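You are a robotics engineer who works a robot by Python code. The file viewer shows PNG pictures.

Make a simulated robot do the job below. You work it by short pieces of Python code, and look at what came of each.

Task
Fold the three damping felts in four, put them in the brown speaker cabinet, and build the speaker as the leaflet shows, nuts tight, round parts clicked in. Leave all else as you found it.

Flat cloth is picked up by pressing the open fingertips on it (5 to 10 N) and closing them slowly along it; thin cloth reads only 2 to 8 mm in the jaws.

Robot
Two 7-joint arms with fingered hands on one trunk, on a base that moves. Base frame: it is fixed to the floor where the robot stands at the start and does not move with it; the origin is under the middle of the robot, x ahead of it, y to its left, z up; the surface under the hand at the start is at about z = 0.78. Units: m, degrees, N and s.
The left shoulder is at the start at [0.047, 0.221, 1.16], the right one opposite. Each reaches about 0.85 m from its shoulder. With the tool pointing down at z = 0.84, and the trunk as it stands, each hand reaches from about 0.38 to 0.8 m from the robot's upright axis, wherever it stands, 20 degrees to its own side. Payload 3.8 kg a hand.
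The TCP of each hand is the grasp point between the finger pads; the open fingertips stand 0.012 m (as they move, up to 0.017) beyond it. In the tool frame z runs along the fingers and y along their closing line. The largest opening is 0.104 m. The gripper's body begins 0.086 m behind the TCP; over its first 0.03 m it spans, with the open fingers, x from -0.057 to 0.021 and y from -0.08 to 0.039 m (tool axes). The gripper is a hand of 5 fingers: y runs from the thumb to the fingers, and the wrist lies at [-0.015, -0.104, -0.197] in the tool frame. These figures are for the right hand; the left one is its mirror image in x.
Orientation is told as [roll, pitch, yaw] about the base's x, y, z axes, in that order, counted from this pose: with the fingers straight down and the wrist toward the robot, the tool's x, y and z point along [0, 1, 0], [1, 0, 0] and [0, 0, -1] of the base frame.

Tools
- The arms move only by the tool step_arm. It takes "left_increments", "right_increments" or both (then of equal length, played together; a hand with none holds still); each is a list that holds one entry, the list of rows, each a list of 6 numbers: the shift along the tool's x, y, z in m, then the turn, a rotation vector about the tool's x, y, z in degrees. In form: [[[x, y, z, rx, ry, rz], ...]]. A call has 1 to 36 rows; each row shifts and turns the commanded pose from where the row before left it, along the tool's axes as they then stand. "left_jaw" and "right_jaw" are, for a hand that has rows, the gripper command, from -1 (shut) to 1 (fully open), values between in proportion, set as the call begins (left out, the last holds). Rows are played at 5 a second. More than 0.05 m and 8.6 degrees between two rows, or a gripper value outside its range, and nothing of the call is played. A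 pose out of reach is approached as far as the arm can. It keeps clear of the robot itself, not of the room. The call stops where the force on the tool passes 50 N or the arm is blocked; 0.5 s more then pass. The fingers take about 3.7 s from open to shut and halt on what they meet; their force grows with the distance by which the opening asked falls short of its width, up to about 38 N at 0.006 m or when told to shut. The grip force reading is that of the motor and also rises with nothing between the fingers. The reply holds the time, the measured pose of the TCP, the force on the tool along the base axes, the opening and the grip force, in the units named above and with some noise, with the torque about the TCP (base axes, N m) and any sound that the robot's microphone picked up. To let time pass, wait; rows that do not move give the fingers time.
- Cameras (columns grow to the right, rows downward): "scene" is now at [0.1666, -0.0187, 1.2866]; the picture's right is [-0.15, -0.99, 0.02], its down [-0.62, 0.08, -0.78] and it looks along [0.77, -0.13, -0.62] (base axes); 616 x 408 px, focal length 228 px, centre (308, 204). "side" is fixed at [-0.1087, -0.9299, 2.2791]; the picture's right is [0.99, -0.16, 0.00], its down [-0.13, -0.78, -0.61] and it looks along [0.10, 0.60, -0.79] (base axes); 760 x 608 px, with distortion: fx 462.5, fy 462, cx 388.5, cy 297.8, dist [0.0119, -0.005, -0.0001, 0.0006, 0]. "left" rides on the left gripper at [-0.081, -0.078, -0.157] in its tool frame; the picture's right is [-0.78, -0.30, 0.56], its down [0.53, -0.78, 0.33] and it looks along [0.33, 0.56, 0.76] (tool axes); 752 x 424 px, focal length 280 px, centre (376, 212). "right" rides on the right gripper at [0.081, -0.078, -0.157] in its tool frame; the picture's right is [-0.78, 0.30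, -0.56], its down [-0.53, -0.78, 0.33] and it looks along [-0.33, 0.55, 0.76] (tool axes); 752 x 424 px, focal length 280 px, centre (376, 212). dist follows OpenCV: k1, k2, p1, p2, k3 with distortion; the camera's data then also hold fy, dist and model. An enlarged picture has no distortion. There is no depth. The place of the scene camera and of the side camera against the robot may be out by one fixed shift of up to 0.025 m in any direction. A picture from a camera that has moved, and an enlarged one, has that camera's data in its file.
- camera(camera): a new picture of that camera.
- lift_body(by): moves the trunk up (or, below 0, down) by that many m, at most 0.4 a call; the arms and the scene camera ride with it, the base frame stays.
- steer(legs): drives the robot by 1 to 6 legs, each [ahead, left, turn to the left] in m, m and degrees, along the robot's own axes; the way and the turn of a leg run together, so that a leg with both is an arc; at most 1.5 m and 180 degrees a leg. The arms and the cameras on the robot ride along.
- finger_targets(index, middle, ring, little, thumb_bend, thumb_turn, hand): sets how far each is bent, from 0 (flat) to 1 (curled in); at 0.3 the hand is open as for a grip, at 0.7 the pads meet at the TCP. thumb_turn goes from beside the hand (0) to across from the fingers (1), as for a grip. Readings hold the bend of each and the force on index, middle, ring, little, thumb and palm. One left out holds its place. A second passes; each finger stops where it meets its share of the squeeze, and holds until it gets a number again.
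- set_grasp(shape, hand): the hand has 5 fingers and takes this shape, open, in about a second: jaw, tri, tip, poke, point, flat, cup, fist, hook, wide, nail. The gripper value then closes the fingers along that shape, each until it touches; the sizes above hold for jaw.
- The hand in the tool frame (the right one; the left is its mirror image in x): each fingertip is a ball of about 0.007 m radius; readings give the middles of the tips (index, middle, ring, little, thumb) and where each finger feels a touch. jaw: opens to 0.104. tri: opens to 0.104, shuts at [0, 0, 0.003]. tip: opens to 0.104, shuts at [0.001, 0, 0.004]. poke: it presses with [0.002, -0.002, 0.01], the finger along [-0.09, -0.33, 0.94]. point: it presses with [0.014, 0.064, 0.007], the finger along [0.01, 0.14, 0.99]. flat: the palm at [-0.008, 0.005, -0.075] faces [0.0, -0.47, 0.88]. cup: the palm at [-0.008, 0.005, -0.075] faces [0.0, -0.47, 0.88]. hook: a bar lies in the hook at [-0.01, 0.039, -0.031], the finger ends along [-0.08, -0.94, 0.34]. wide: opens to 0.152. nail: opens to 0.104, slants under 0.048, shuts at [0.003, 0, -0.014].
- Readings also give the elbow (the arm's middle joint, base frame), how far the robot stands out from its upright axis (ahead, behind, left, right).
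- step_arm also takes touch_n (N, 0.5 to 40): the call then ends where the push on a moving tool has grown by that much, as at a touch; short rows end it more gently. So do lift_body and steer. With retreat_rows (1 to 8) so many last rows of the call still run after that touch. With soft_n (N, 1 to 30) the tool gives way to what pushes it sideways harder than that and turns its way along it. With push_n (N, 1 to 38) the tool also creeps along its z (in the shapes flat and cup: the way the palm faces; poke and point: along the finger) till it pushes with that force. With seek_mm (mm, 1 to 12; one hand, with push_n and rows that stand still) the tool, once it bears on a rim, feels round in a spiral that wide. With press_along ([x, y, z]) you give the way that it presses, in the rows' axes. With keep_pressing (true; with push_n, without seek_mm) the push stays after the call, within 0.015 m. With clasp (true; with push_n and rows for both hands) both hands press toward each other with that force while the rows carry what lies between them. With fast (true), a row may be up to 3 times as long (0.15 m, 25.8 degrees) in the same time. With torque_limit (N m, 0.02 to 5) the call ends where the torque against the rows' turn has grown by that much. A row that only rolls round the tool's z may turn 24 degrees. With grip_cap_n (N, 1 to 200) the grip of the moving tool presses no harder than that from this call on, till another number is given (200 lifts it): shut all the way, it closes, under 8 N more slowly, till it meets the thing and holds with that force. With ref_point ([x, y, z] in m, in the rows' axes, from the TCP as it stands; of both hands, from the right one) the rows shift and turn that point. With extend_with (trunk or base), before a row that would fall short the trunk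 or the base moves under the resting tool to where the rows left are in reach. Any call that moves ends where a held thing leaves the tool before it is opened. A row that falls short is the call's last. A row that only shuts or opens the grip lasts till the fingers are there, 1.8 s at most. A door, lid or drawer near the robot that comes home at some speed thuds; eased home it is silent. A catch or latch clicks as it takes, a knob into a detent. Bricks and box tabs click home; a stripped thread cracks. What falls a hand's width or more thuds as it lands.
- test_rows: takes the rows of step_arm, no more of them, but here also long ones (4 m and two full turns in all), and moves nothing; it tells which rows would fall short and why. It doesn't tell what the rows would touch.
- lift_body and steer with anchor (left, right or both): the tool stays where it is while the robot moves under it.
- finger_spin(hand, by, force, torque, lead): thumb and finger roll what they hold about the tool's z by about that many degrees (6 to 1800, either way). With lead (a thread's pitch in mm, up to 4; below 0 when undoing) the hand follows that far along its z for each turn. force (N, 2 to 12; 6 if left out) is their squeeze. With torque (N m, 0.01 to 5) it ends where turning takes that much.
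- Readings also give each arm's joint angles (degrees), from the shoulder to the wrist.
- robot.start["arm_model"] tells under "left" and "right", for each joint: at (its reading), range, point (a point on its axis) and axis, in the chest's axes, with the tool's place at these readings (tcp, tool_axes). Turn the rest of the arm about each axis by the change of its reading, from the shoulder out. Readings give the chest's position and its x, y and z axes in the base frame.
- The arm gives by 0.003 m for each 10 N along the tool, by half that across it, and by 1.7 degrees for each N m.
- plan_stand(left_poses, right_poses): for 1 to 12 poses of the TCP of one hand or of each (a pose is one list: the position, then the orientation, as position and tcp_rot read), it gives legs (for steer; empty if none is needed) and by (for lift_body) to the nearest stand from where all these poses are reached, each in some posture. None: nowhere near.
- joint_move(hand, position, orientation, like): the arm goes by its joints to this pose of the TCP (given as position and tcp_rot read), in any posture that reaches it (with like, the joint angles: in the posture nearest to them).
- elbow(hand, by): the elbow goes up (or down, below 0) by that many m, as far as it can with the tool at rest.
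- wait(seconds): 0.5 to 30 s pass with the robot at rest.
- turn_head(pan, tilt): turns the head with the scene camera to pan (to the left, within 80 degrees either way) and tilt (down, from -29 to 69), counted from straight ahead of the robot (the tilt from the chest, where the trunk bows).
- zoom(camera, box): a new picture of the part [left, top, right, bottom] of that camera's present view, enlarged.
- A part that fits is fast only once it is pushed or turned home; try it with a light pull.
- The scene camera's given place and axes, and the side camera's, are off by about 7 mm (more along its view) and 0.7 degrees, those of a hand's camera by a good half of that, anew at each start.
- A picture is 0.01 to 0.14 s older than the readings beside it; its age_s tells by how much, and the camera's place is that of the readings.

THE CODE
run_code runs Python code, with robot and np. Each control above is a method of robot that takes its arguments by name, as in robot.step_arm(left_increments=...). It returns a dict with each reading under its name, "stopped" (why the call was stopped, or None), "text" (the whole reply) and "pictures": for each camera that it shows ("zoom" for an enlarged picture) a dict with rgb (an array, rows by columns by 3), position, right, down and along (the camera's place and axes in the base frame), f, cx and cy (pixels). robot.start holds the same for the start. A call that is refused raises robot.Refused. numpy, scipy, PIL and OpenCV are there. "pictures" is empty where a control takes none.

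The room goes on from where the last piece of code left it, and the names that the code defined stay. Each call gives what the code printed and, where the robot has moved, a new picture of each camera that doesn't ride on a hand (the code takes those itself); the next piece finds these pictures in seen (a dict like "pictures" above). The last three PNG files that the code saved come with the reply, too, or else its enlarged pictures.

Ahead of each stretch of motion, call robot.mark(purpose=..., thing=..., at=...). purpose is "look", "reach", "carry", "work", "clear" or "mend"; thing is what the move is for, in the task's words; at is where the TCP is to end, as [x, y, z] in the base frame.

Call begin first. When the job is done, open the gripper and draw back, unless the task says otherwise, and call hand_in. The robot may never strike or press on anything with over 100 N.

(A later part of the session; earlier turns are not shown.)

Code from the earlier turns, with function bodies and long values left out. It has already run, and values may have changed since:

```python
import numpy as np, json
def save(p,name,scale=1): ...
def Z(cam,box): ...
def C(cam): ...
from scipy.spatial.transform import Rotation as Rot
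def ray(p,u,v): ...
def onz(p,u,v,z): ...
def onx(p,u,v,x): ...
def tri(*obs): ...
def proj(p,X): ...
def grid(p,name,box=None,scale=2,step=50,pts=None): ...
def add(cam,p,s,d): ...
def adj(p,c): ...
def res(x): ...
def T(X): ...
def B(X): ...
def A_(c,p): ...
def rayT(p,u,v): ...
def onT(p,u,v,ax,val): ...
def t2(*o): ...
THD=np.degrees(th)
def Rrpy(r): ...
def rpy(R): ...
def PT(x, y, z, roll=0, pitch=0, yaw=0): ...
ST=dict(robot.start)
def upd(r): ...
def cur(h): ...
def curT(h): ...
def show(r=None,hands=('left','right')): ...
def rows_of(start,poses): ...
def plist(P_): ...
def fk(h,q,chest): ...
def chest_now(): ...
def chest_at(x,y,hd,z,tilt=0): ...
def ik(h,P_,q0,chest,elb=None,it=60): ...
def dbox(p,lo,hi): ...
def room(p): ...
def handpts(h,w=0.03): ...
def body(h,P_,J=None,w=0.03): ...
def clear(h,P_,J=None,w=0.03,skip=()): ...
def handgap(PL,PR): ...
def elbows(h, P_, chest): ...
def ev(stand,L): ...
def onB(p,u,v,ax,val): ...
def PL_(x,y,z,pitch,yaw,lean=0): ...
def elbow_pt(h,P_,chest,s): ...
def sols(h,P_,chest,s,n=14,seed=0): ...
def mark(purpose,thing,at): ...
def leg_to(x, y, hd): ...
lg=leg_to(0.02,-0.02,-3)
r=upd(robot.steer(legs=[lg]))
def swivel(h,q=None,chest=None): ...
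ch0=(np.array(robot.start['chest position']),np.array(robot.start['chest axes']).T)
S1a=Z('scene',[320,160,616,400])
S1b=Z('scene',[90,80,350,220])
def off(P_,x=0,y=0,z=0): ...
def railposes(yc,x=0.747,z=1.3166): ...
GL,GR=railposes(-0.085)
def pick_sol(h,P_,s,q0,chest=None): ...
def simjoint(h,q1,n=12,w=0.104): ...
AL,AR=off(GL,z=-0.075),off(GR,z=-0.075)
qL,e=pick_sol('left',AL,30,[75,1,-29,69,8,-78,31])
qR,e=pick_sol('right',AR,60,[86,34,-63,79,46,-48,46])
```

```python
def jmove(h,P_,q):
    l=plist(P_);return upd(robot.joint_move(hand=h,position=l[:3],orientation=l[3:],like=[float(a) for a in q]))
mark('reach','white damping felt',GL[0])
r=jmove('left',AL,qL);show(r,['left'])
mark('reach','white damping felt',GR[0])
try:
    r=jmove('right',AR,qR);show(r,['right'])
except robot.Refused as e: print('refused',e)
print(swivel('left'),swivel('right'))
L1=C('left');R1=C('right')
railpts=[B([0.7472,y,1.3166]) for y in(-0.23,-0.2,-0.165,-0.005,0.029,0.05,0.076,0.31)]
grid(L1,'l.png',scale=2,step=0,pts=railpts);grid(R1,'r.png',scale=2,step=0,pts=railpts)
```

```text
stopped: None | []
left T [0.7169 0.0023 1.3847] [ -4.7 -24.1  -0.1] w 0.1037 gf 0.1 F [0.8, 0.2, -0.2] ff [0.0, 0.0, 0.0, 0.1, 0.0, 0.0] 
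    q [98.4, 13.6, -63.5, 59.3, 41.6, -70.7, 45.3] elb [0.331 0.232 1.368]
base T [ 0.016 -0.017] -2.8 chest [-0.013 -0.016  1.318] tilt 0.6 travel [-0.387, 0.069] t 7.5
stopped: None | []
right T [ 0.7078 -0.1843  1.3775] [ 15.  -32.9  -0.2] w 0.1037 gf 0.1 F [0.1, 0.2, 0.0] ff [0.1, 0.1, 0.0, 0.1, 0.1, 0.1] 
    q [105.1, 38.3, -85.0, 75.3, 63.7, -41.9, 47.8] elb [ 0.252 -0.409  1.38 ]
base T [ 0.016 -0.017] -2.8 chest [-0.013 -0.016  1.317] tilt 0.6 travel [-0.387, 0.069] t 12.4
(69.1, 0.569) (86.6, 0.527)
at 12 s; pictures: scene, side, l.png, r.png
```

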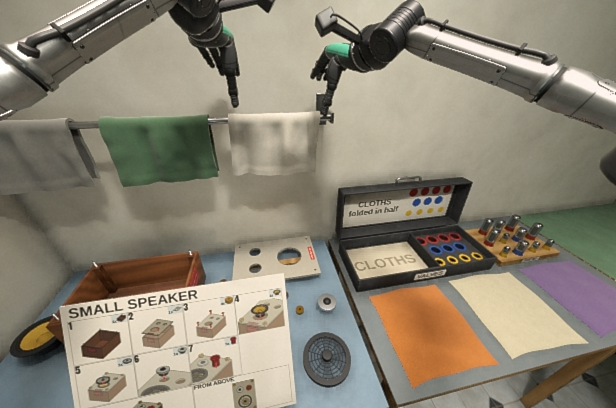

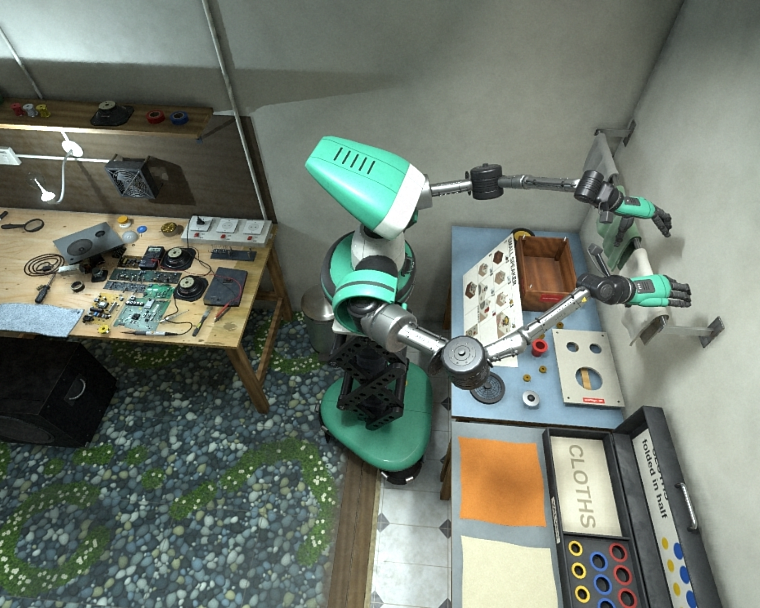

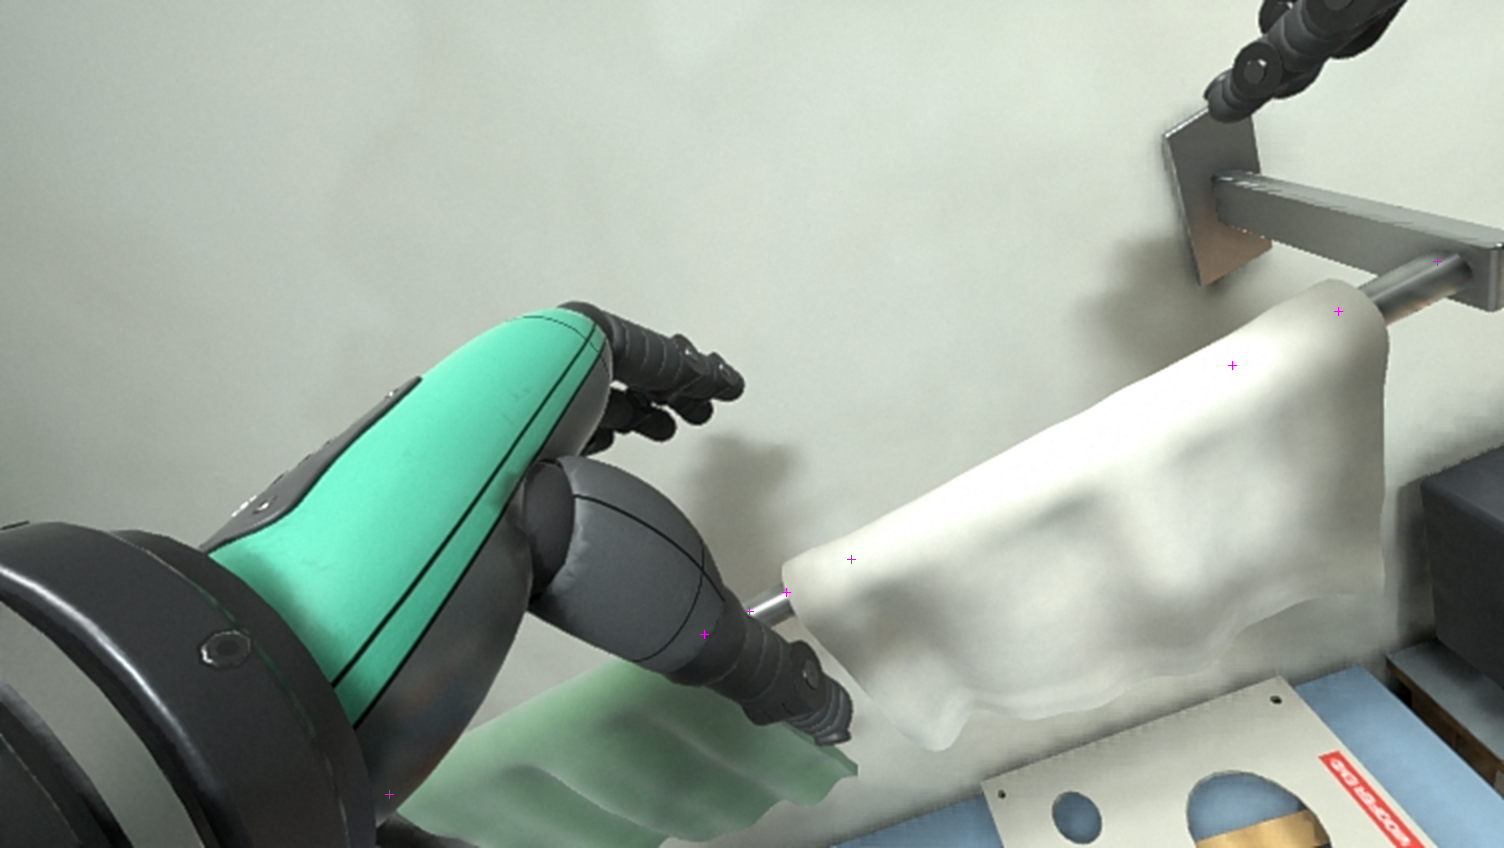

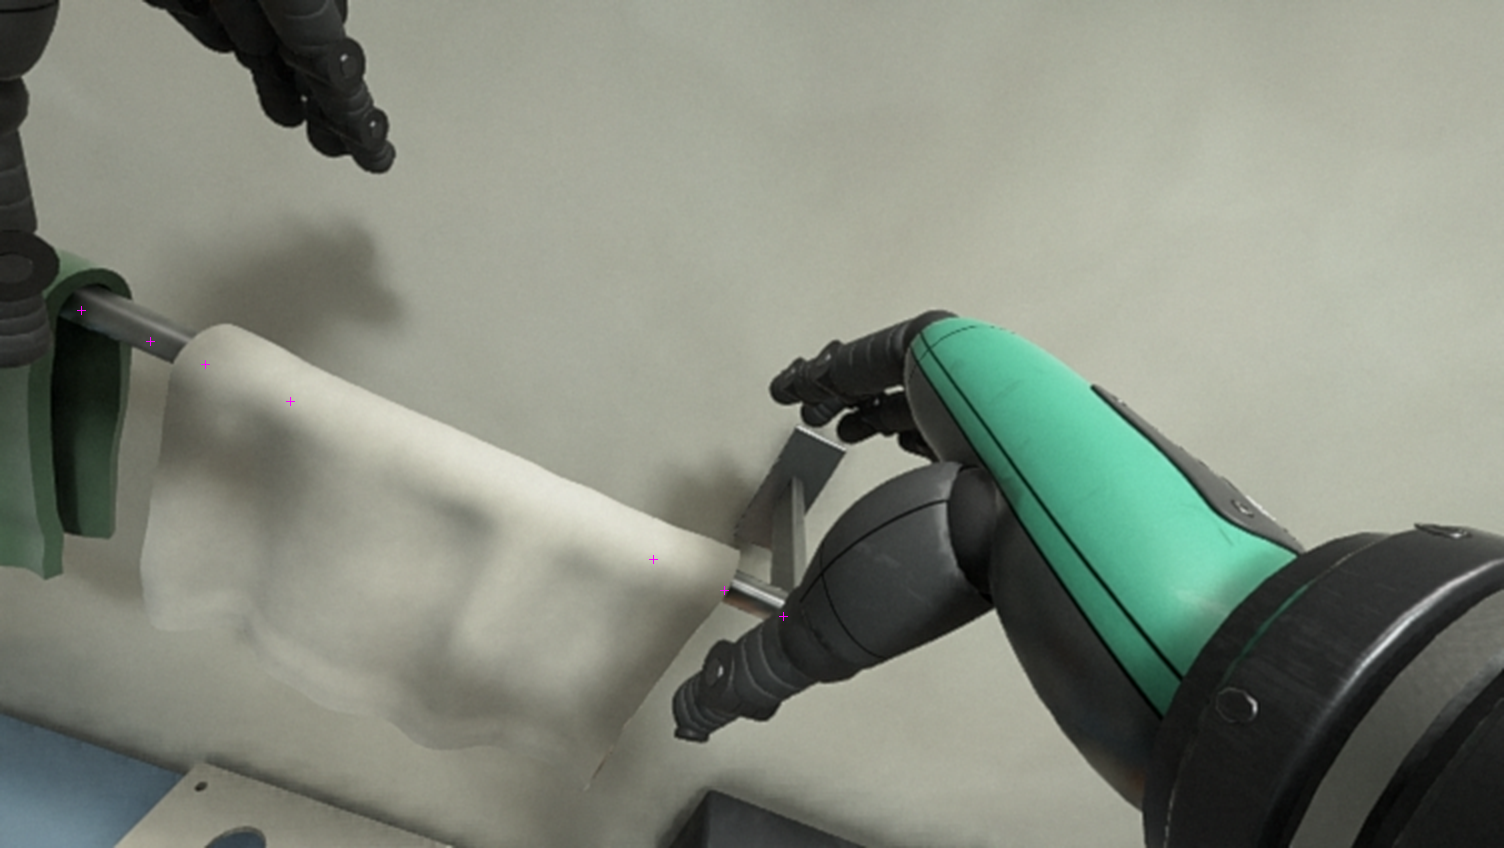

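```python
from scipy.spatial.transform import Slerp
def seglen(a,b,v,w): return max(np.linalg.norm(b[0]-a[0])/v,np.degrees(Rot.from_matrix(a[1].T@b[1]).magnitude())/w,1e-6)
def plan(paths,v=0.035,w=6.5,n=None,smooth=1.5):
    # paths: {hand:[waypoints]} of equal count; rounded corners, eased ends
    W={h:[cur(h)]+list(p) for h,p in paths.items()};m=len(next(iter(W.values())))
    vs=np.broadcast_to(v,m-1)
    s=np.r_[0,np.cumsum([max(seglen(W[h][i],W[h][i+1],vs[i],w) for h in W) for i in range(m-1)])]
    if n is None: n=int(np.ceil(s[-1]+smooth-1e-6))
    n=max(n,1);k=min(smooth,n/2.);out={}
    for h in W:
        sl=Slerp(s,Rot.from_matrix([p[1] for p in W[h]]));ps=np.array([p[0] for p in W[h]]);L=[]
        for i in range(1,n+1):
            t=np.clip((i-np.linspace(0,k,9))/(n-k),0,1)*s[-1]
            L.append((np.array([np.interp(t,s,ps[:,j]).mean() for j in range(3)]),sl(np.minimum(t,s[-1])).mean().as_matrix()))
        out[h]=L
    return out
def simpath(h,L,w=0.03,skip=(),chest=None,q0=None):
    q=np.array(ST[h+'_joint angles'] if q0 is None else q0,float);chest=chest or chest_now();worst=(9,'',0);emax=0;wi=0
    for i,P_ in enumerate(L):
        q,e=ik(h,P_,q,chest,it=12);emax=max(emax,e);c=clear(h,P_,fk(h,q,chest)[2],w,skip)
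        if c[0]<worst[0]: worst=c;wi=i
    return dict(worst=worst,row=wi,n=len(L),err=round(emax,4),q=np.round(q),sw=swivel(h,q,chest))
def play(pl,hold=0,**kw):
    n=len(next(iter(pl.values())));rows={h:rows_of(cur(h),L)+[[0.]*6]*hold for h,L in pl.items()};n+=hold
    for i in range(0,n,36):
        r=upd(robot.step_arm(**{h+'_increments':[R_[i:i+36]] for h,R_ in rows.items()},**kw))
        if r['stopped']: break
    return r
def go(left=None,right=None,v=0.035,w=6.5,n=None,hold=0,smooth=1.5,**kw):
    return play(plan({h:p for h,p in(('left',left),('right',right)) if p is not None},v,w,n,smooth),hold,**kw)
def test(pl):
    n=len(next(iter(pl.values())));st=int(np.ceil(n/36))
    t=robot.test_rows(**{h+'_increments':[rows_of(cur(h),L[::-1][::st][::-1])] for h,L in pl.items()})['text']
    return [l for l in t.split('\n') if 'fingertips at' not in l]
def jaw(wd): return float(np.clip(-1+2*wd/0.104,-1,1))
def still(hands,n,**kw): return upd(robot.step_arm(**{h+'_increments':[[[0.]*6]*n] for h in hands},**kw))
GL,GR=railposes(-0.0865,0.748,1.3166)
pl=plan({'left':[off(GL,z=0.002)],'right':[off(GR,z=0.002)]},n=9);print(test(pl))
r=play(pl,left_jaw=jaw(0.052),right_jaw=jaw(0.052));show(r)
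L2=Z('left',[250,120,560,330]);R2=Z('right',[200,120,510,330])
save(np.vstack([L2['rgb'],R2['rgb']]),'a.png',1.3)
```

```text
['every row is in reach']
stopped: None | ["left joints allow a turn about the tool's z of: [60.0, -40.0]", "right joints allow a turn about the tool's z of: [80.0, -10.0]"]
left T [ 0.7482 -0.0073  1.3148] [ -5.3 -24.1   0.1] w 0.0505 gf 0.1 F [0.8, 0.1, -0.3] ff [0.1, 0.1, 0.0, 0.0, 0.0, 0.0] 
    q [92.4, 11.1, -65.1, 54.3, 37.5, -62.7, 47.0] elb [0.336 0.218 1.336]
right T [ 0.7491 -0.1661  1.3153] [ 14.9 -33.2   0.1] w 0.0517 gf 0.0 F [0.1, 0.2, -0.1] ff [0.0, 0.1, 0.0, 0.0, 0.0, 0.1] 
    q [99.5, 31.6, -87.5, 66.2, 59.4, -34.0, 49.4] elb [ 0.275 -0.38   1.357]
base T [ 0.016 -0.017] -2.8 chest [-0.012 -0.015  1.317] tilt 0.6 travel [-0.387, 0.069] t 14.7
at 15 s; pictures: scene, side, a.png
```

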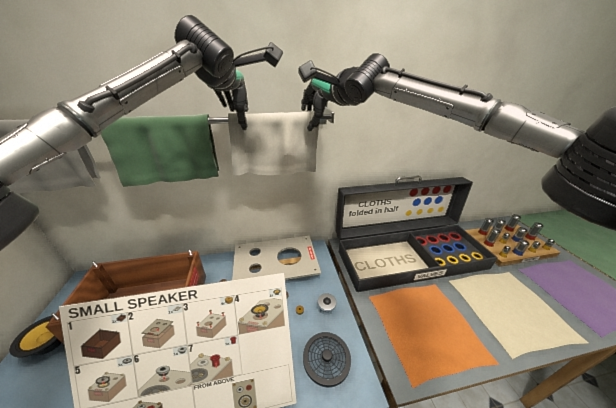

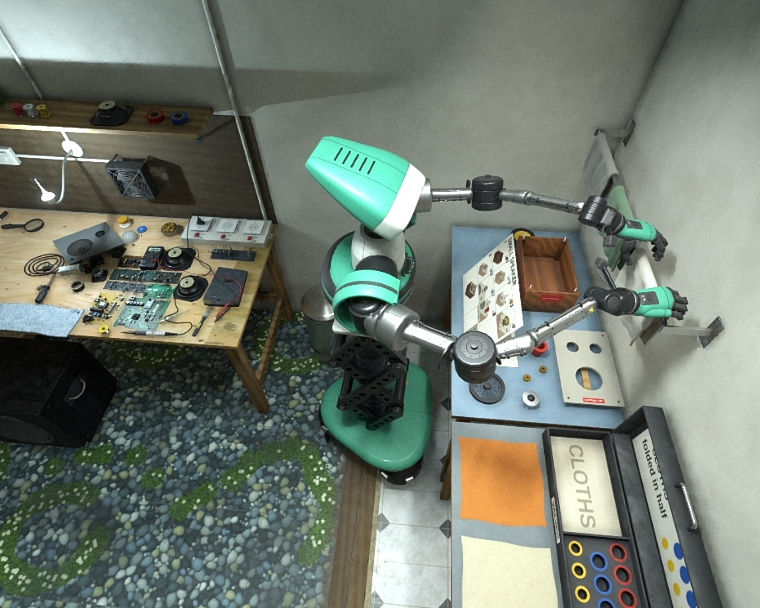

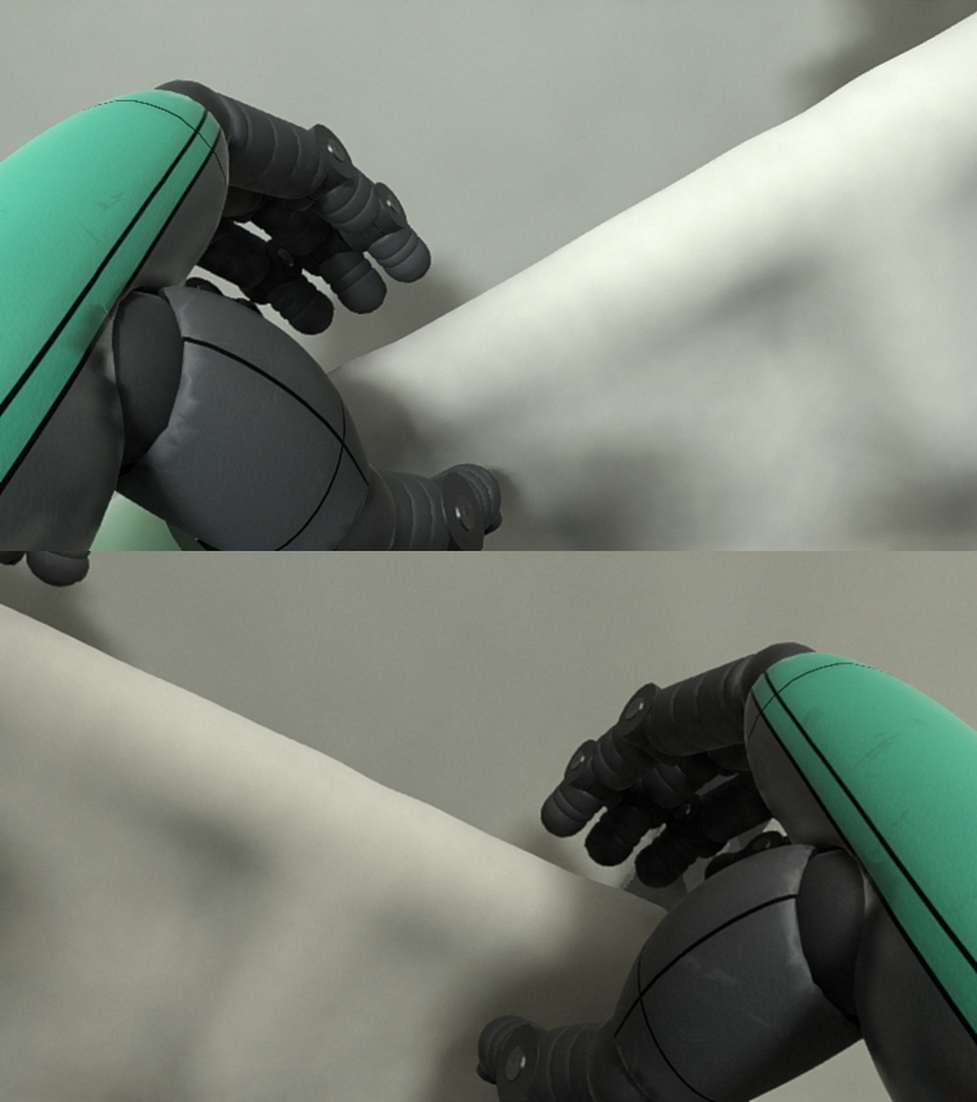

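```python
r=still(['left','right'],7,left_jaw=-1,right_jaw=-1,grip_cap_n=8);show(r);print(r['text'])
L2=Z('left',[250,120,560,330]);R2=Z('right',[200,120,510,330])
save(np.vstack([L2['rgb'],R2['rgb']]),'a.png',1.3)
```

```text
stopped: None | ["left joints allow a turn about the tool's z of: [60.0, -40.0]", "right joints allow a turn about the tool's z of: [80.0, -10.0]"]
left T [ 0.7485 -0.0074  1.3175] [ -5.3 -24.3  -0.1] w 0.0099 gf 8.4 F [1.8, 0.1, 3.8] ff [0.0, 0.0, 0.0, 0.0, 0.1, 0.0] 
    q [92.6, 11.0, -64.9, 54.1, 37.6, -62.6, 46.6] elb [0.336 0.218 1.337]
right T [ 0.7493 -0.1662  1.3165] [ 14.7 -33.3   0.4] w 0.0133 gf 4.8 F [3.1, -0.9, 2.4] ff [0.0, 0.0, 0.0, 1.1, 0.1, 0.0] 
    q [99.6, 31.5, -87.5, 66.1, 59.7, -33.8, 48.9] elb [ 0.275 -0.38   1.357]
base T [ 0.016 -0.017] -2.8 chest [-0.012 -0.015  1.317] tilt 0.6 travel [-0.387, 0.069] t 18.2
t: 18.2
left_position: [0.725, -0.1862, 1.3175]
left_tcp_rot: [-5.3, -24.3, -13.9]
left_wrist_force: [1.8, 0.1, 3.8]
left_mean force: [1.79, -0.04, 2.23]
left_wrist_torque: [-0.01, 0.01, -0.15]
left_width: 0.0099
left_gripper_force: 8.4
left_shape: jaw
left_bend: [0.64, 0.64, 0.65, 0.7, 0.66, 1.0]
left_finger forces: [0.0, 0.0, 0.0, 0.0, 0.1, 0.0]
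left_fingertips: [[-0.0061, 0.0129, 0.0048], [0.0112, 0.014, 0.0036], [0.0284, 0.0137, 0.0007], [0.0426, 0.0077, -0.0117], [-0.0003, -0.0169, 0.0036]]
left_joint angles: [92.6, 11.0, -64.9, 54.1, 37.6, -62.6, 46.6]
left_elbow: [0.3779, 0.1312, 1.3371]
right_position: [0.6878, -0.3406, 1.3165]
right_tcp_rot: [14.7, -33.3, -13.4]
right_wrist_force: [3.1, -0.9, 2.4]
right_mean force: [1.99, -0.53, 1.72]
right_wrist_torque: [-0.12, -0.02, 0.12]
right_width: 0.0133
right_gripper_force: 4.8
right_shape: jaw
right_bend: [0.62, 0.62, 0.62, 0.68, 0.65, 1.0]
right_finger forces: [0.0, 0.0, 0.0, 1.1, 0.1, 0.0]
right_fingertips: [[0.0061, 0.016, 0.0056], [-0.0114, 0.0177, 0.0044], [-0.0285, 0.0152, 0.0019], [-0.0423, 0.0105, -0.0122], [0.0006, -0.0175, 0.0047]]
right_touch: [-, -, -, [-0.043, 0.0074, -0.0098], -]
right_joint angles: [99.6, 31.5, -87.5, 66.1, 59.7, -33.8, 48.9]
right_elbow: [0.1759, -0.4342, 1.3569]
left joints allow a turn about the tool's z of: [60.0, -40.0]
right joints allow a turn about the tool's z of: [80.0, -10.0]
trunk travel left (down, up): [-0.387, 0.069]
robot x, y, heading: [0.0111, -0.0202, -16.6]
stands out: [0.77, 0.37, 0.33, 0.42]
chest position: [-0.0156, -0.012, 1.3166]
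chest axes: [[0.9575, -0.2883, -0.0109], [0.2883, 0.9575, 0.0], [0.0104, -0.0031, 0.9999]]
head pan, tilt: [-9.0, 31.6]
at 18 s; pictures: scene, side, a.png
```

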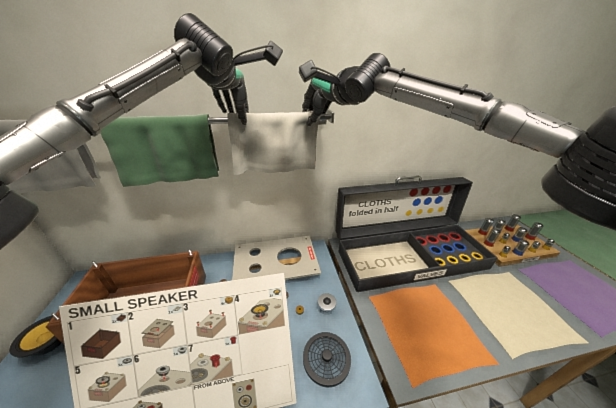

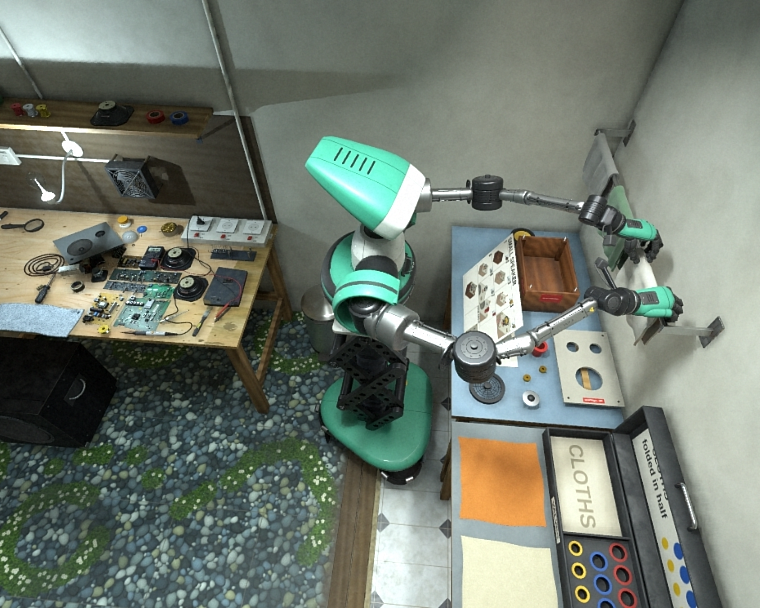

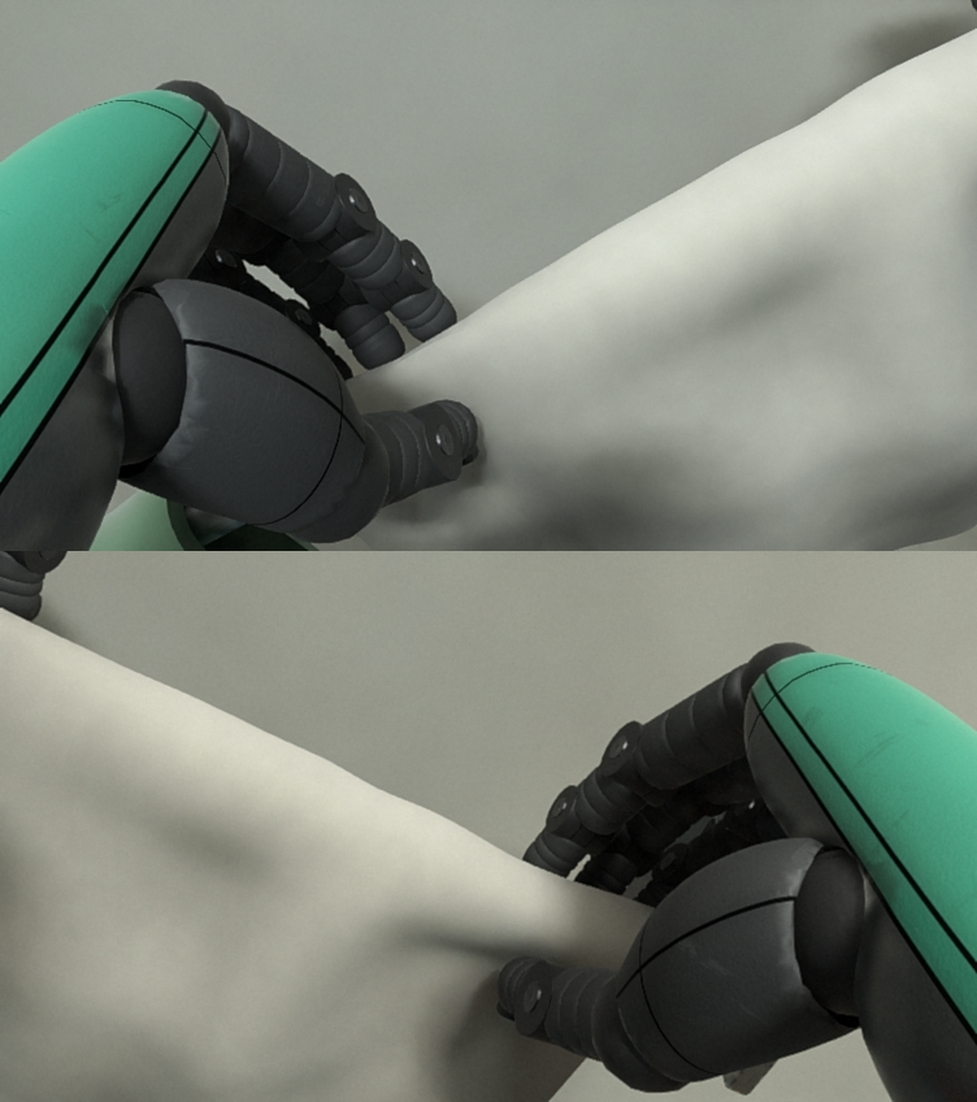

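```python
mark('carry','white damping felt',B([0.32,0.51,0.812]))
up=np.array([-np.sin(np.radians(25)),0,np.cos(np.radians(25))])
def sh(P_,d): return (P_[0]+B(d),P_[1])
def lin(h,d,n): 
    c=cur(h);return [sh(c,np.array(d)*(i+1)/n) for i in range(n)]
r=play({h:lin(h,up*0.02,14) for h in('left','right')},left_jaw=-1,right_jaw=-1);show(r)
print(ST['left_fingertips'],ST['right_fingertips'])
L2=Z('left',[250,120,560,330]);R2=Z('right',[200,120,510,330])
save(np.vstack([L2['rgb'],R2['rgb']]),'a.png',1.3)
save(Z('side',[590,200,710,360]),'b.png')
```

```text
stopped: None | ["left joints allow a turn about the tool's z of: [60.0, -40.0]", "right joints allow a turn about the tool's z of: [80.0, -10.0]"]
left T [ 0.7404 -0.0072  1.3336] [ -5.3 -24.1   0.1] w 0.0087 gf 8.0 F [0.8, 0.2, -0.7] ff [0.0, 0.0, 0.0, 0.1, 0.1, 0.0] 
    q [93.7, 11.4, -64.1, 55.7, 38.1, -65.1, 46.5] elb [0.335 0.22  1.343]
right T [ 0.7399 -0.1654  1.3341] [ 14.9 -33.2   0. ] w 0.011 gf 8.1 F [0.2, 0.2, -0.2] ff [0.0, 0.0, 0.0, 0.0, 0.1, 0.1] 
    q [100.9, 32.5, -86.5, 68.1, 60.2, -36.4, 49.1] elb [ 0.271 -0.383  1.363]
base T [ 0.016 -0.017] -2.8 chest [-0.012 -0.015  1.317] tilt 0.6 travel [-0.387, 0.069] t 21.4
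[[-0.0061, 0.0084, 0.0033], [0.0106, 0.0099, 0.0025], [0.0271, 0.0094, 0.0], [0.0426, 0.0077, -0.0117], [-0.0002, -0.0085, 0.0025]] [[0.0064, 0.011, 0.003], [-0.0109, 0.0112, 0.0028], [-0.0272, 0.0129, -0.0003], [-0.0423, 0.0105, -0.0122], [0.0013, -0.0081, 0.0007]]
at 22 s; pictures: scene, side, a.png, b.png
```

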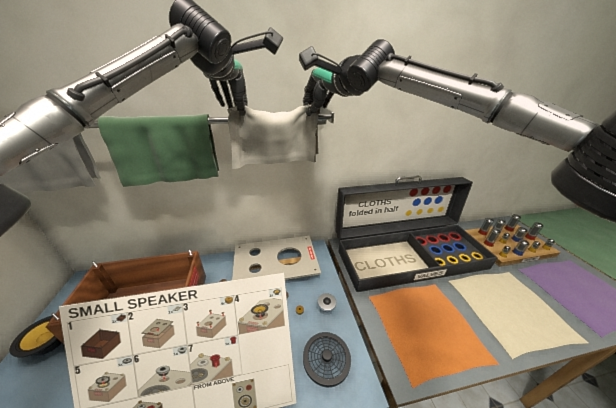

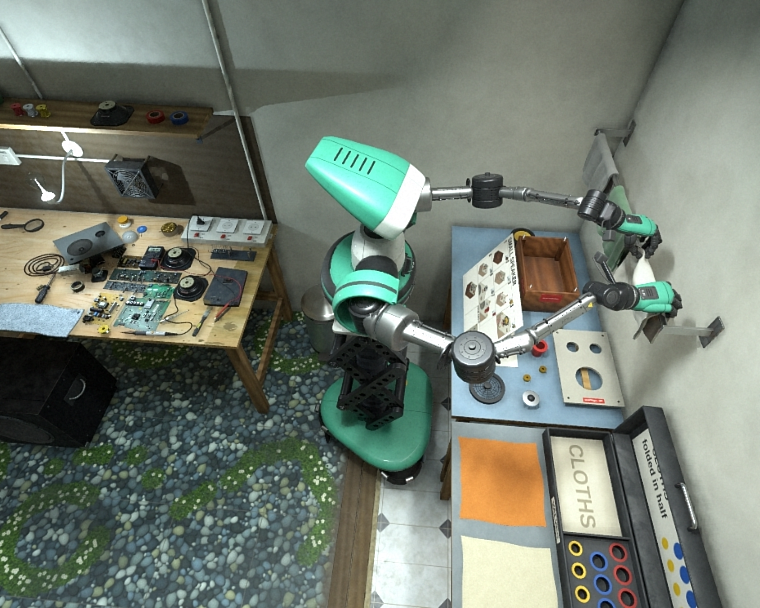

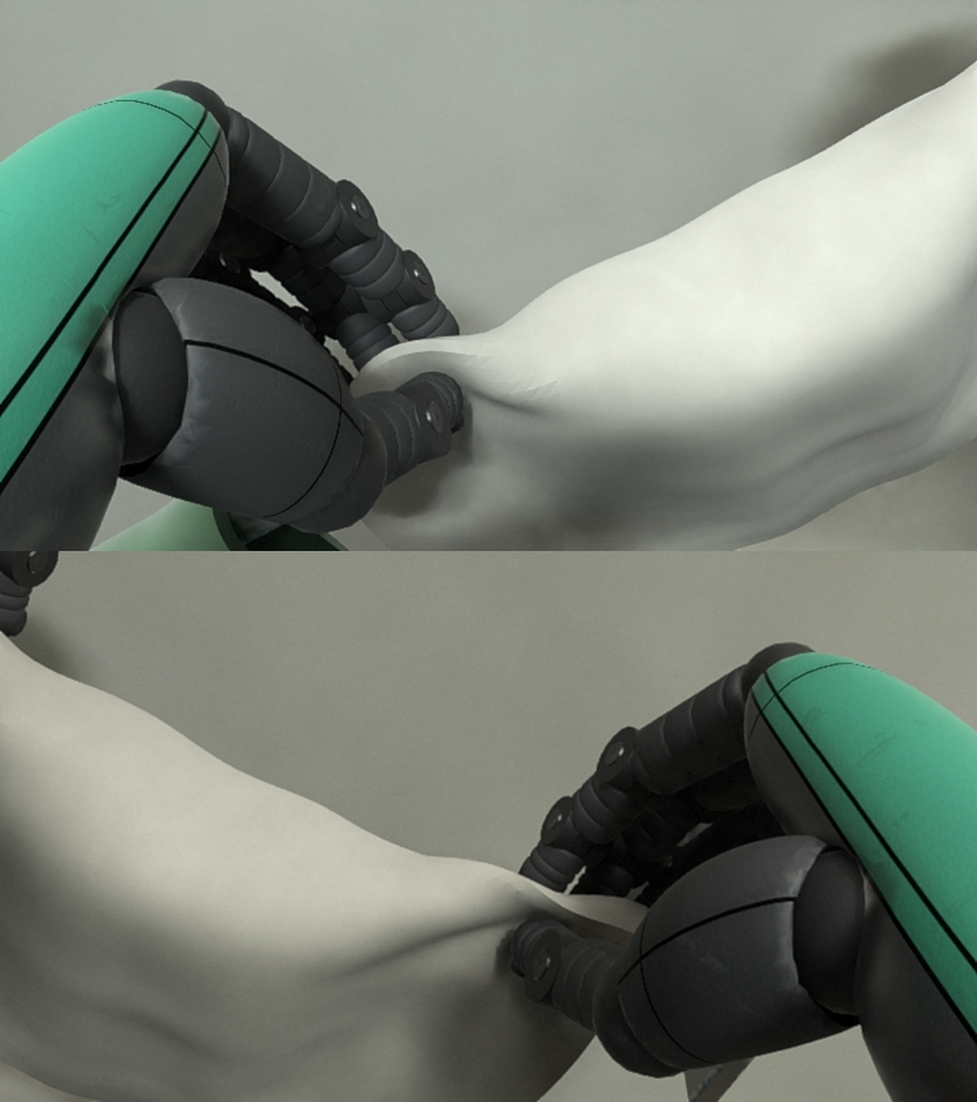

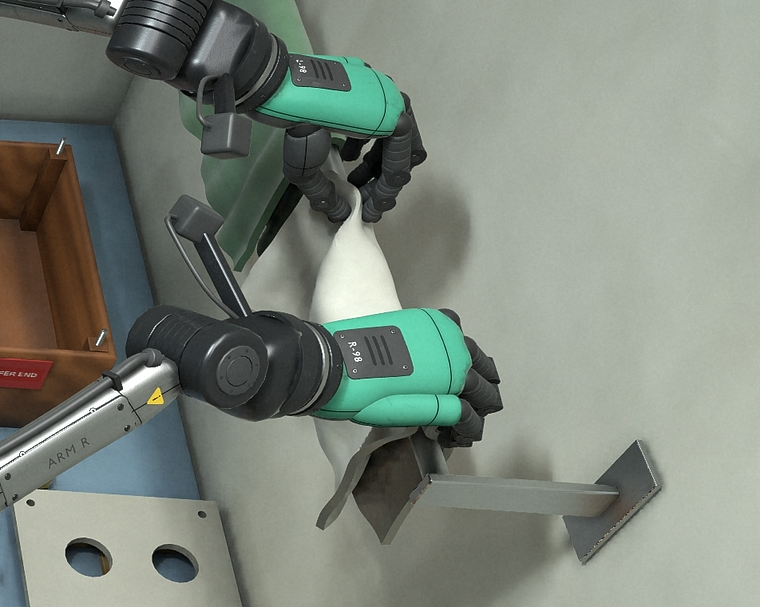

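```python
def pair(x,y,z,sep=0.16,yaw=0,l=(-24,0,-5),r=(-33,0,15)):
    u=np.array([-np.sin(np.radians(yaw)),np.cos(np.radians(yaw))])*sep/2
    return PL_(x+u[0],y+u[1],z,l[0],l[1]+yaw,l[2]),PL_(x-u[0],y-u[1],z,r[0],r[1]+yaw,r[2])
def pairs(L): return {'left':[p[0] for p in L],'right':[p[1] for p in L]}
pl=plan(pairs([pair(0.715,-0.0865,1.41),pair(0.63,-0.0865,1.43),pair(0.53,-0.08,1.36,yaw=-8,l=(-23,2,-3),r=(-34,6,12))]),v=[0.02,0.025,0.03])
print(test(pl))
for h in pl: print(simpath(h,pl[h],skip=('rail',)))
r=play(pl,left_jaw=-1,right_jaw=-1,grip_cap_n=20);show(r);print(swivel('left'),swivel('right'))
save(Z('scene',[150,40,420,260]),'a.png',1.5)
save(Z('side',[520,180,700,360]),'b.png')
```

```text
['every row is in reach']
{'worst': (0.089, 'wallB', 9), 'row': 0, 'n': 14, 'err': np.float64(0.0001), 'q': array([ 91.,  31., -59., 109.,  45., -93.,  61.]), 'sw': (72.7, 0.41)}
{'worst': (0.091, 'wallB', 9), 'row': 0, 'n': 14, 'err': np.float64(0.0001), 'q': array([111.,  60., -84., 126.,  49., -64.,  76.]), 'sw': (90.9, 0.337)}
stopped: None | ["left joints allow a turn about the tool's z of: [160.0, -140.0]", "right joints allow a turn about the tool's z of: [110.0, -220.0]"]
left T [0.5412 0.     1.3599] [ -3.2 -22.8  -6.2] w 0.0027 gf 19.7 F [0.5, 0.3, -0.4] ff [0.1, 0.0, 0.0, 0.0, 0.1, 0.1] 
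    q [91.6, 31.8, -59.7, 108.1, 45.5, -91.4, 60.5] elb [0.311 0.322 1.335]
right T [ 0.5192 -0.1598  1.36  ] [ 11.9 -34.1  -1.8] w 0.0065 gf 20.0 F [0.5, 0.2, -0.3] ff [0.0, 0.1, 0.0, 0.0, 0.0, 0.0] 
    q [111.0, 60.1, -85.3, 124.9, 49.1, -63.4, 76.0] elb [ 0.168 -0.485  1.378]
base T [ 0.016 -0.017] -2.8 chest [-0.013 -0.015  1.318] tilt 0.6 travel [-0.387, 0.069] t 25.1
(73.2, 0.413) (91.1, 0.341)
at 26 s; pictures: scene, side, a.png, b.png
```

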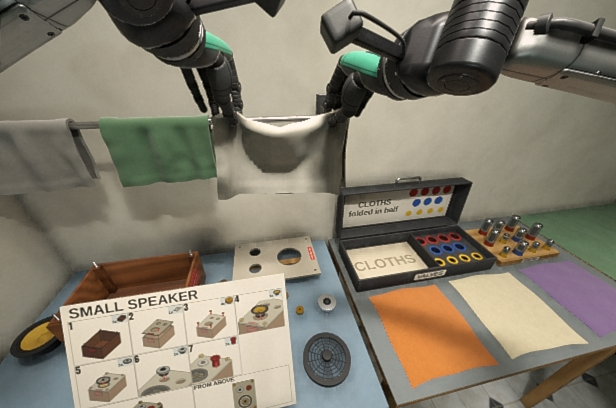

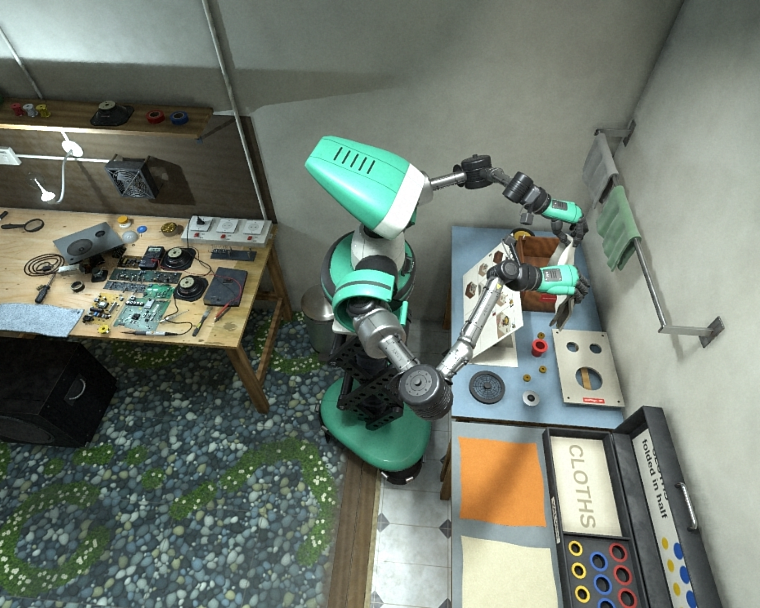

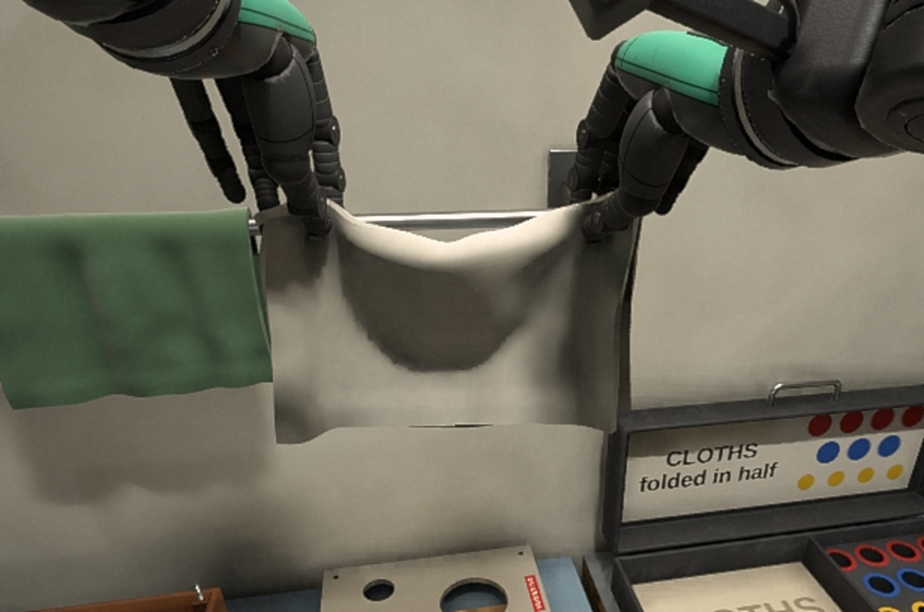

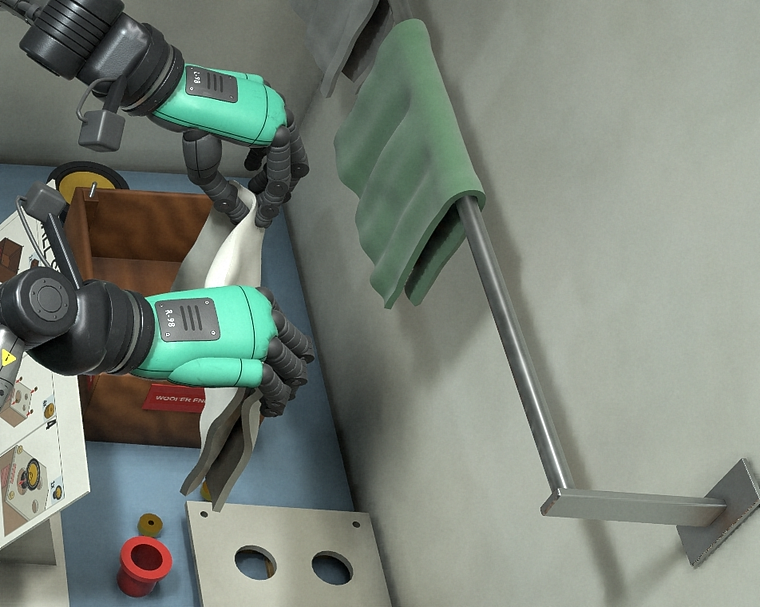

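```python
def chest_for(x,y,hd,z=1.318):
    t=(1.318-z)/0.152;a=np.radians(hd);dx=-0.029+0.03*t
    return chest_at(x+dx*np.cos(a),y+dx*np.sin(a),hd,z,0.6+6.5*t)
class Sim:
    def __init__(s,**k): s.k=k
    def __enter__(s): s.sv=dict(ST);return s
    def __exit__(s,*a): ST.clear();ST.update(s.sv)
    def setq(s,h,q):
        p,R,J,a=fk(h,q,chest_now());ST[h+'_joint angles']=list(q);ST[h+'_position']=list(p);ST[h+'_tcp_rot']=list(rpy(R))
    def stand(s,x,y,hd,z=None,v=True):
        z=ST['chest position'][2] if z is None else z
        c=chest_for(x,y,hd,z);ST['chest position']=list(c[0]);ST['chest axes']=c[1].T.tolist();o=[]
        for h in('left','right'):
            s.setq(h,ST[h+'_joint angles']);o.append((np.round(curT(h),2).tolist(),clear(h,cur(h),fk(h,ST[h+'_joint angles'],c)[2])))
        if v: print('stand',x,y,hd,o)
    def go(s,nm,paths,w=0.03,skip=(),**k):
        pl=plan(paths,**k)
        for h,L in pl.items():
            r=simpath(h,L,w,skip);print('  ',nm,h[0],r['worst'],'row',r['row'],'/',r['n'],'err',r['err'],r['q'].astype(int),r['sw']);s.setq(h,r['q']);ST[h+'_position']=list(L[-1][0]);ST[h+'_tcp_rot']=list(rpy(L[-1][1]))
        if len(pl)==2: print('      gap',min(handgap(a,b) for a,b in zip(pl['left'],pl['right'])))
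    def elbow(s,h,sw):
        e0=fk(h,ST[h+'_joint angles'],chest_now())[2][3]
        q,e=pick_sol(h,cur(h),sw,ST[h+'_joint angles']);s.setq(h,q);print('   elbow by',round(fk(h,q,chest_now())[2][3][2]-e0[2],3))
LL=dict(l=(-24,6,0),r=(-36,20,2),sep=0.166)
YF=0.508
def laypath(): return pairs([pair(0.44,YF,1.12,**LL),pair(0.455,YF,0.95,**LL),pair(0.41,YF,0.875,**LL),pair(0.315,YF,0.815,**LL)])
for st in[(0.05,0.15,35),(0.05,0.12,38),(0.05,0.18,30)]:
  for sw in(None,35):
    with Sim() as s:
        if sw: s.elbow('left',sw)
        s.stand(*st);s.go('lay',laypath(),skip=('table',))
        s.go('pinch',{'left':[PL_(0.25,0.58,0.86,-24,6),PL_(0.22,0.56,1.05,-24,20),PL_(0.22,0.56,1.12,-24,30)],'right':[PL_(0.26,0.42,0.87,-36,22),PT(0.35,0.49,0.90,0,-5,75),PT(0.375,0.51,0.80,0,0,90)]},skip=('table',),w=0.06)
        s.go('cab',{'right':[PT(0.375,0.51,0.95,0,0,90),PT(0.45,0.50,1.09,0,0,90),PT(0.64,0.44,1.08,0,0,90),PT(0.64,0.44,0.92,0,0,90),PT(0.64,0.345,0.83,0,0,90)]})
```

```text
stand 0.05 0.15 35 [([0.46, 0.49, 1.36, -3.25, -22.54, 31.79], (0.004, 'wallL', 20)), ([0.54, 0.35, 1.36, 11.81, -33.86, 36.15], (0.16, 'rail', 9))]
   lay l (-0.024, 'wallL', 20) row 5 / 20 err 0.0 [ 11  51 -48  89   7  -2  40] (76.1, 0.485)
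   lay r (0.008, 'leaf', 10) row 13 / 20 err 0.0 [  50   -9 -128   70   -5 -101  135] (82.5, 0.543)
      gap 0.011
   pinch l (0.017, 'wallL', 9) row 0 / 17 err 0.1383 [-51  64  36 142  21 -54  54] (76.9, 0.26)
   pinch r (0.015, 'leaf', 18) row 16 / 17 err 0.0396 [  82  -10 -145   59   50   -2   73] (135.6, 0.57)
      gap 0.009
   cab r (0.017, 'cab', 3) row 20 / 25 err 0.1145 [  74   20 -130   36   -9   33   98] (130.4, 0.608)
   elbow by -0.11
stand 0.05 0.15 35 [([0.45, 0.49, 1.36, -3.2, -22.79, 31.76], (0.079, 'wallL', 20)), ([0.54, 0.35, 1.36, 11.81, -33.86, 36.15], (0.16, 'rail', 9))]
   lay l (0.017, 'wallL', 9) row 9 / 20 err 0.0001 [  3  45 -35  89  68  -7 -29] (65.7, 0.485)
   lay r (0.008, 'leaf', 10) row 13 / 20 err 0.0 [  50   -9 -128   70   -5 -101  135] (82.5, 0.543)
      gap 0.01
   pinch l (0.017, 'wallL', 9) row 0 / 17 err 0.1269 [-26  29  16 142  23 -68  18] (37.7, 0.26)
   pinch r (0.015, 'leaf', 18) row 16 / 17 err 0.0396 [  82  -10 -145   59   50   -2   73] (135.6, 0.57)
      gap 0.009
   cab r (0.017, 'cab', 3) row 20 / 25 err 0.1145 [  74   20 -130   36   -9   33   98] (130.4, 0.608)
stand 0.05 0.12 38 [([0.44, 0.48, 1.36, -3.25, -22.54, 34.79], (0.033, 'wallL', 20)), ([0.53, 0.34, 1.36, 11.81, -33.86, 39.15], (0.169, 'rail', 9))]
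   lay l (0.012, 'wallL', 20) row 4 / 20 err 0.0002 [ 26  51 -64  82  35   3  19] (84.5, 0.509)
   lay r (0.008, 'leaf', 10) row 13 / 20 err 0.0 [  50  -12 -127   63   -2  -99  134] (84.0, 0.559)
      gap 0.01
   pinch l (0.017, 'wallL', 9) row 0 / 17 err 0.0538 [-27  62  18 142  28 -55  43] (67.7, 0.26)
   pinch r (0.015, 'leaf', 18) row 16 / 17 err 0.1183 [  84  -15 -145   54   60    2   74] (137.3, 0.579)
      gap 0.009
   cab r (0.017, 'cab', 3) row 20 / 25 err 0.1236 [  73   19 -129   33  -11   34  100] (129.4, 0.612)
   elbow by -0.11
stand 0.05 0.12 38 [([0.44, 0.48, 1.36, -3.2, -22.79, 34.76], (0.105, 'wallL', 20)), ([0.53, 0.34, 1.36, 11.81, -33.86, 39.15], (0.169, 'rail', 9))]
   lay l (0.017, 'wallL', 9) row 9 / 20 err 0.0001 [  5  36 -26  82  85 -18 -56] (53.3, 0.509)
   lay r (0.008, 'leaf', 10) row 13 / 20 err 0.0 [  50  -12 -127   63   -2  -99  134] (84.0, 0.559)
      gap 0.009
   pinch l (0.017, 'wallL', 9) row 0 / 17 err 0.0505 [-16  37  13 142  28 -66  19] (40.9, 0.26)
   pinch r (0.015, 'leaf', 18) row 16 / 17 err 0.1183 [  84  -15 -145   54   60    2   74] (137.3, 0.579)
      gap 0.009
   cab r (0.017, 'cab', 3) row 20 / 25 err 0.1236 [  73   19 -129   33  -11   34  100] (129.4, 0.612)
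stand 0.05 0.18 30 [([0.49, 0.48, 1.36, -3.25, -22.54, 26.79], (-0.022, 'wallL', 20)), ([0.55, 0.34, 1.36, 11.81, -33.86, 31.15], (0.149, 'rail', 9))]
   lay l (-0.064, 'wallL', 20) row 6 / 21 err 0.0 [ -3  51 -36  96 -22  -6  66] (73.4, 0.459)
   lay r (0.008, 'leaf', 10) row 13 / 21 err 0.0 [  50   -8 -130   74   -8 -102  134] (81.2, 0.53)
      gap 0.013
   pinch l (0.016, 'wallL', 20) row 8 / 17 err 0.2986 [-64  30  39 142  18 -53  35] (71.5, 0.26)
   pinch r (0.015, 'leaf', 18) row 16 / 17 err 0.0233 [  82  -10 -145   62   40   -3   78] (134.9, 0.562)
      gap 0.009
   cab r (0.017, 'cab', 3) row 20 / 25 err 0.0869 [  74   15 -133   32   -5   37   94] (133.1, 0.613)
   elbow by -0.11
stand 0.05 0.18 30 [([0.48, 0.48, 1.36, -3.2, -22.79, 26.76], (0.059, 'wallL', 20)), ([0.55, 0.34, 1.36, 11.81, -33.86, 31.15], (0.149, 'rail', 9))]
   lay l (0.017, 'wallL', 9) row 9 / 21 err 0.0002 [-10  42 -23  96  42  -8  -7] (60.8, 0.459)
   lay r (0.008, 'leaf', 10) row 13 / 21 err 0.0 [  50   -8 -130   74   -8 -102  134] (81.2, 0.53)
      gap 0.011
   pinch l (0.017, 'wallL', 9) row 0 / 17 err 0.354 [-64  13  28 142  19 -55  16] (63.1, 0.26)
   pinch r (0.015, 'leaf', 18) row 16 / 17 err 0.0233 [  82  -10 -145   62   40   -3   78] (134.9, 0.562)
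      gap 0.009
   cab r (0.017, 'cab', 3) row 20 / 25 err 0.0869 [  74   15 -133   32   -5   37   94] (133.1, 0.613)
at 26 s; pictures: none, as the robot has not moved
```

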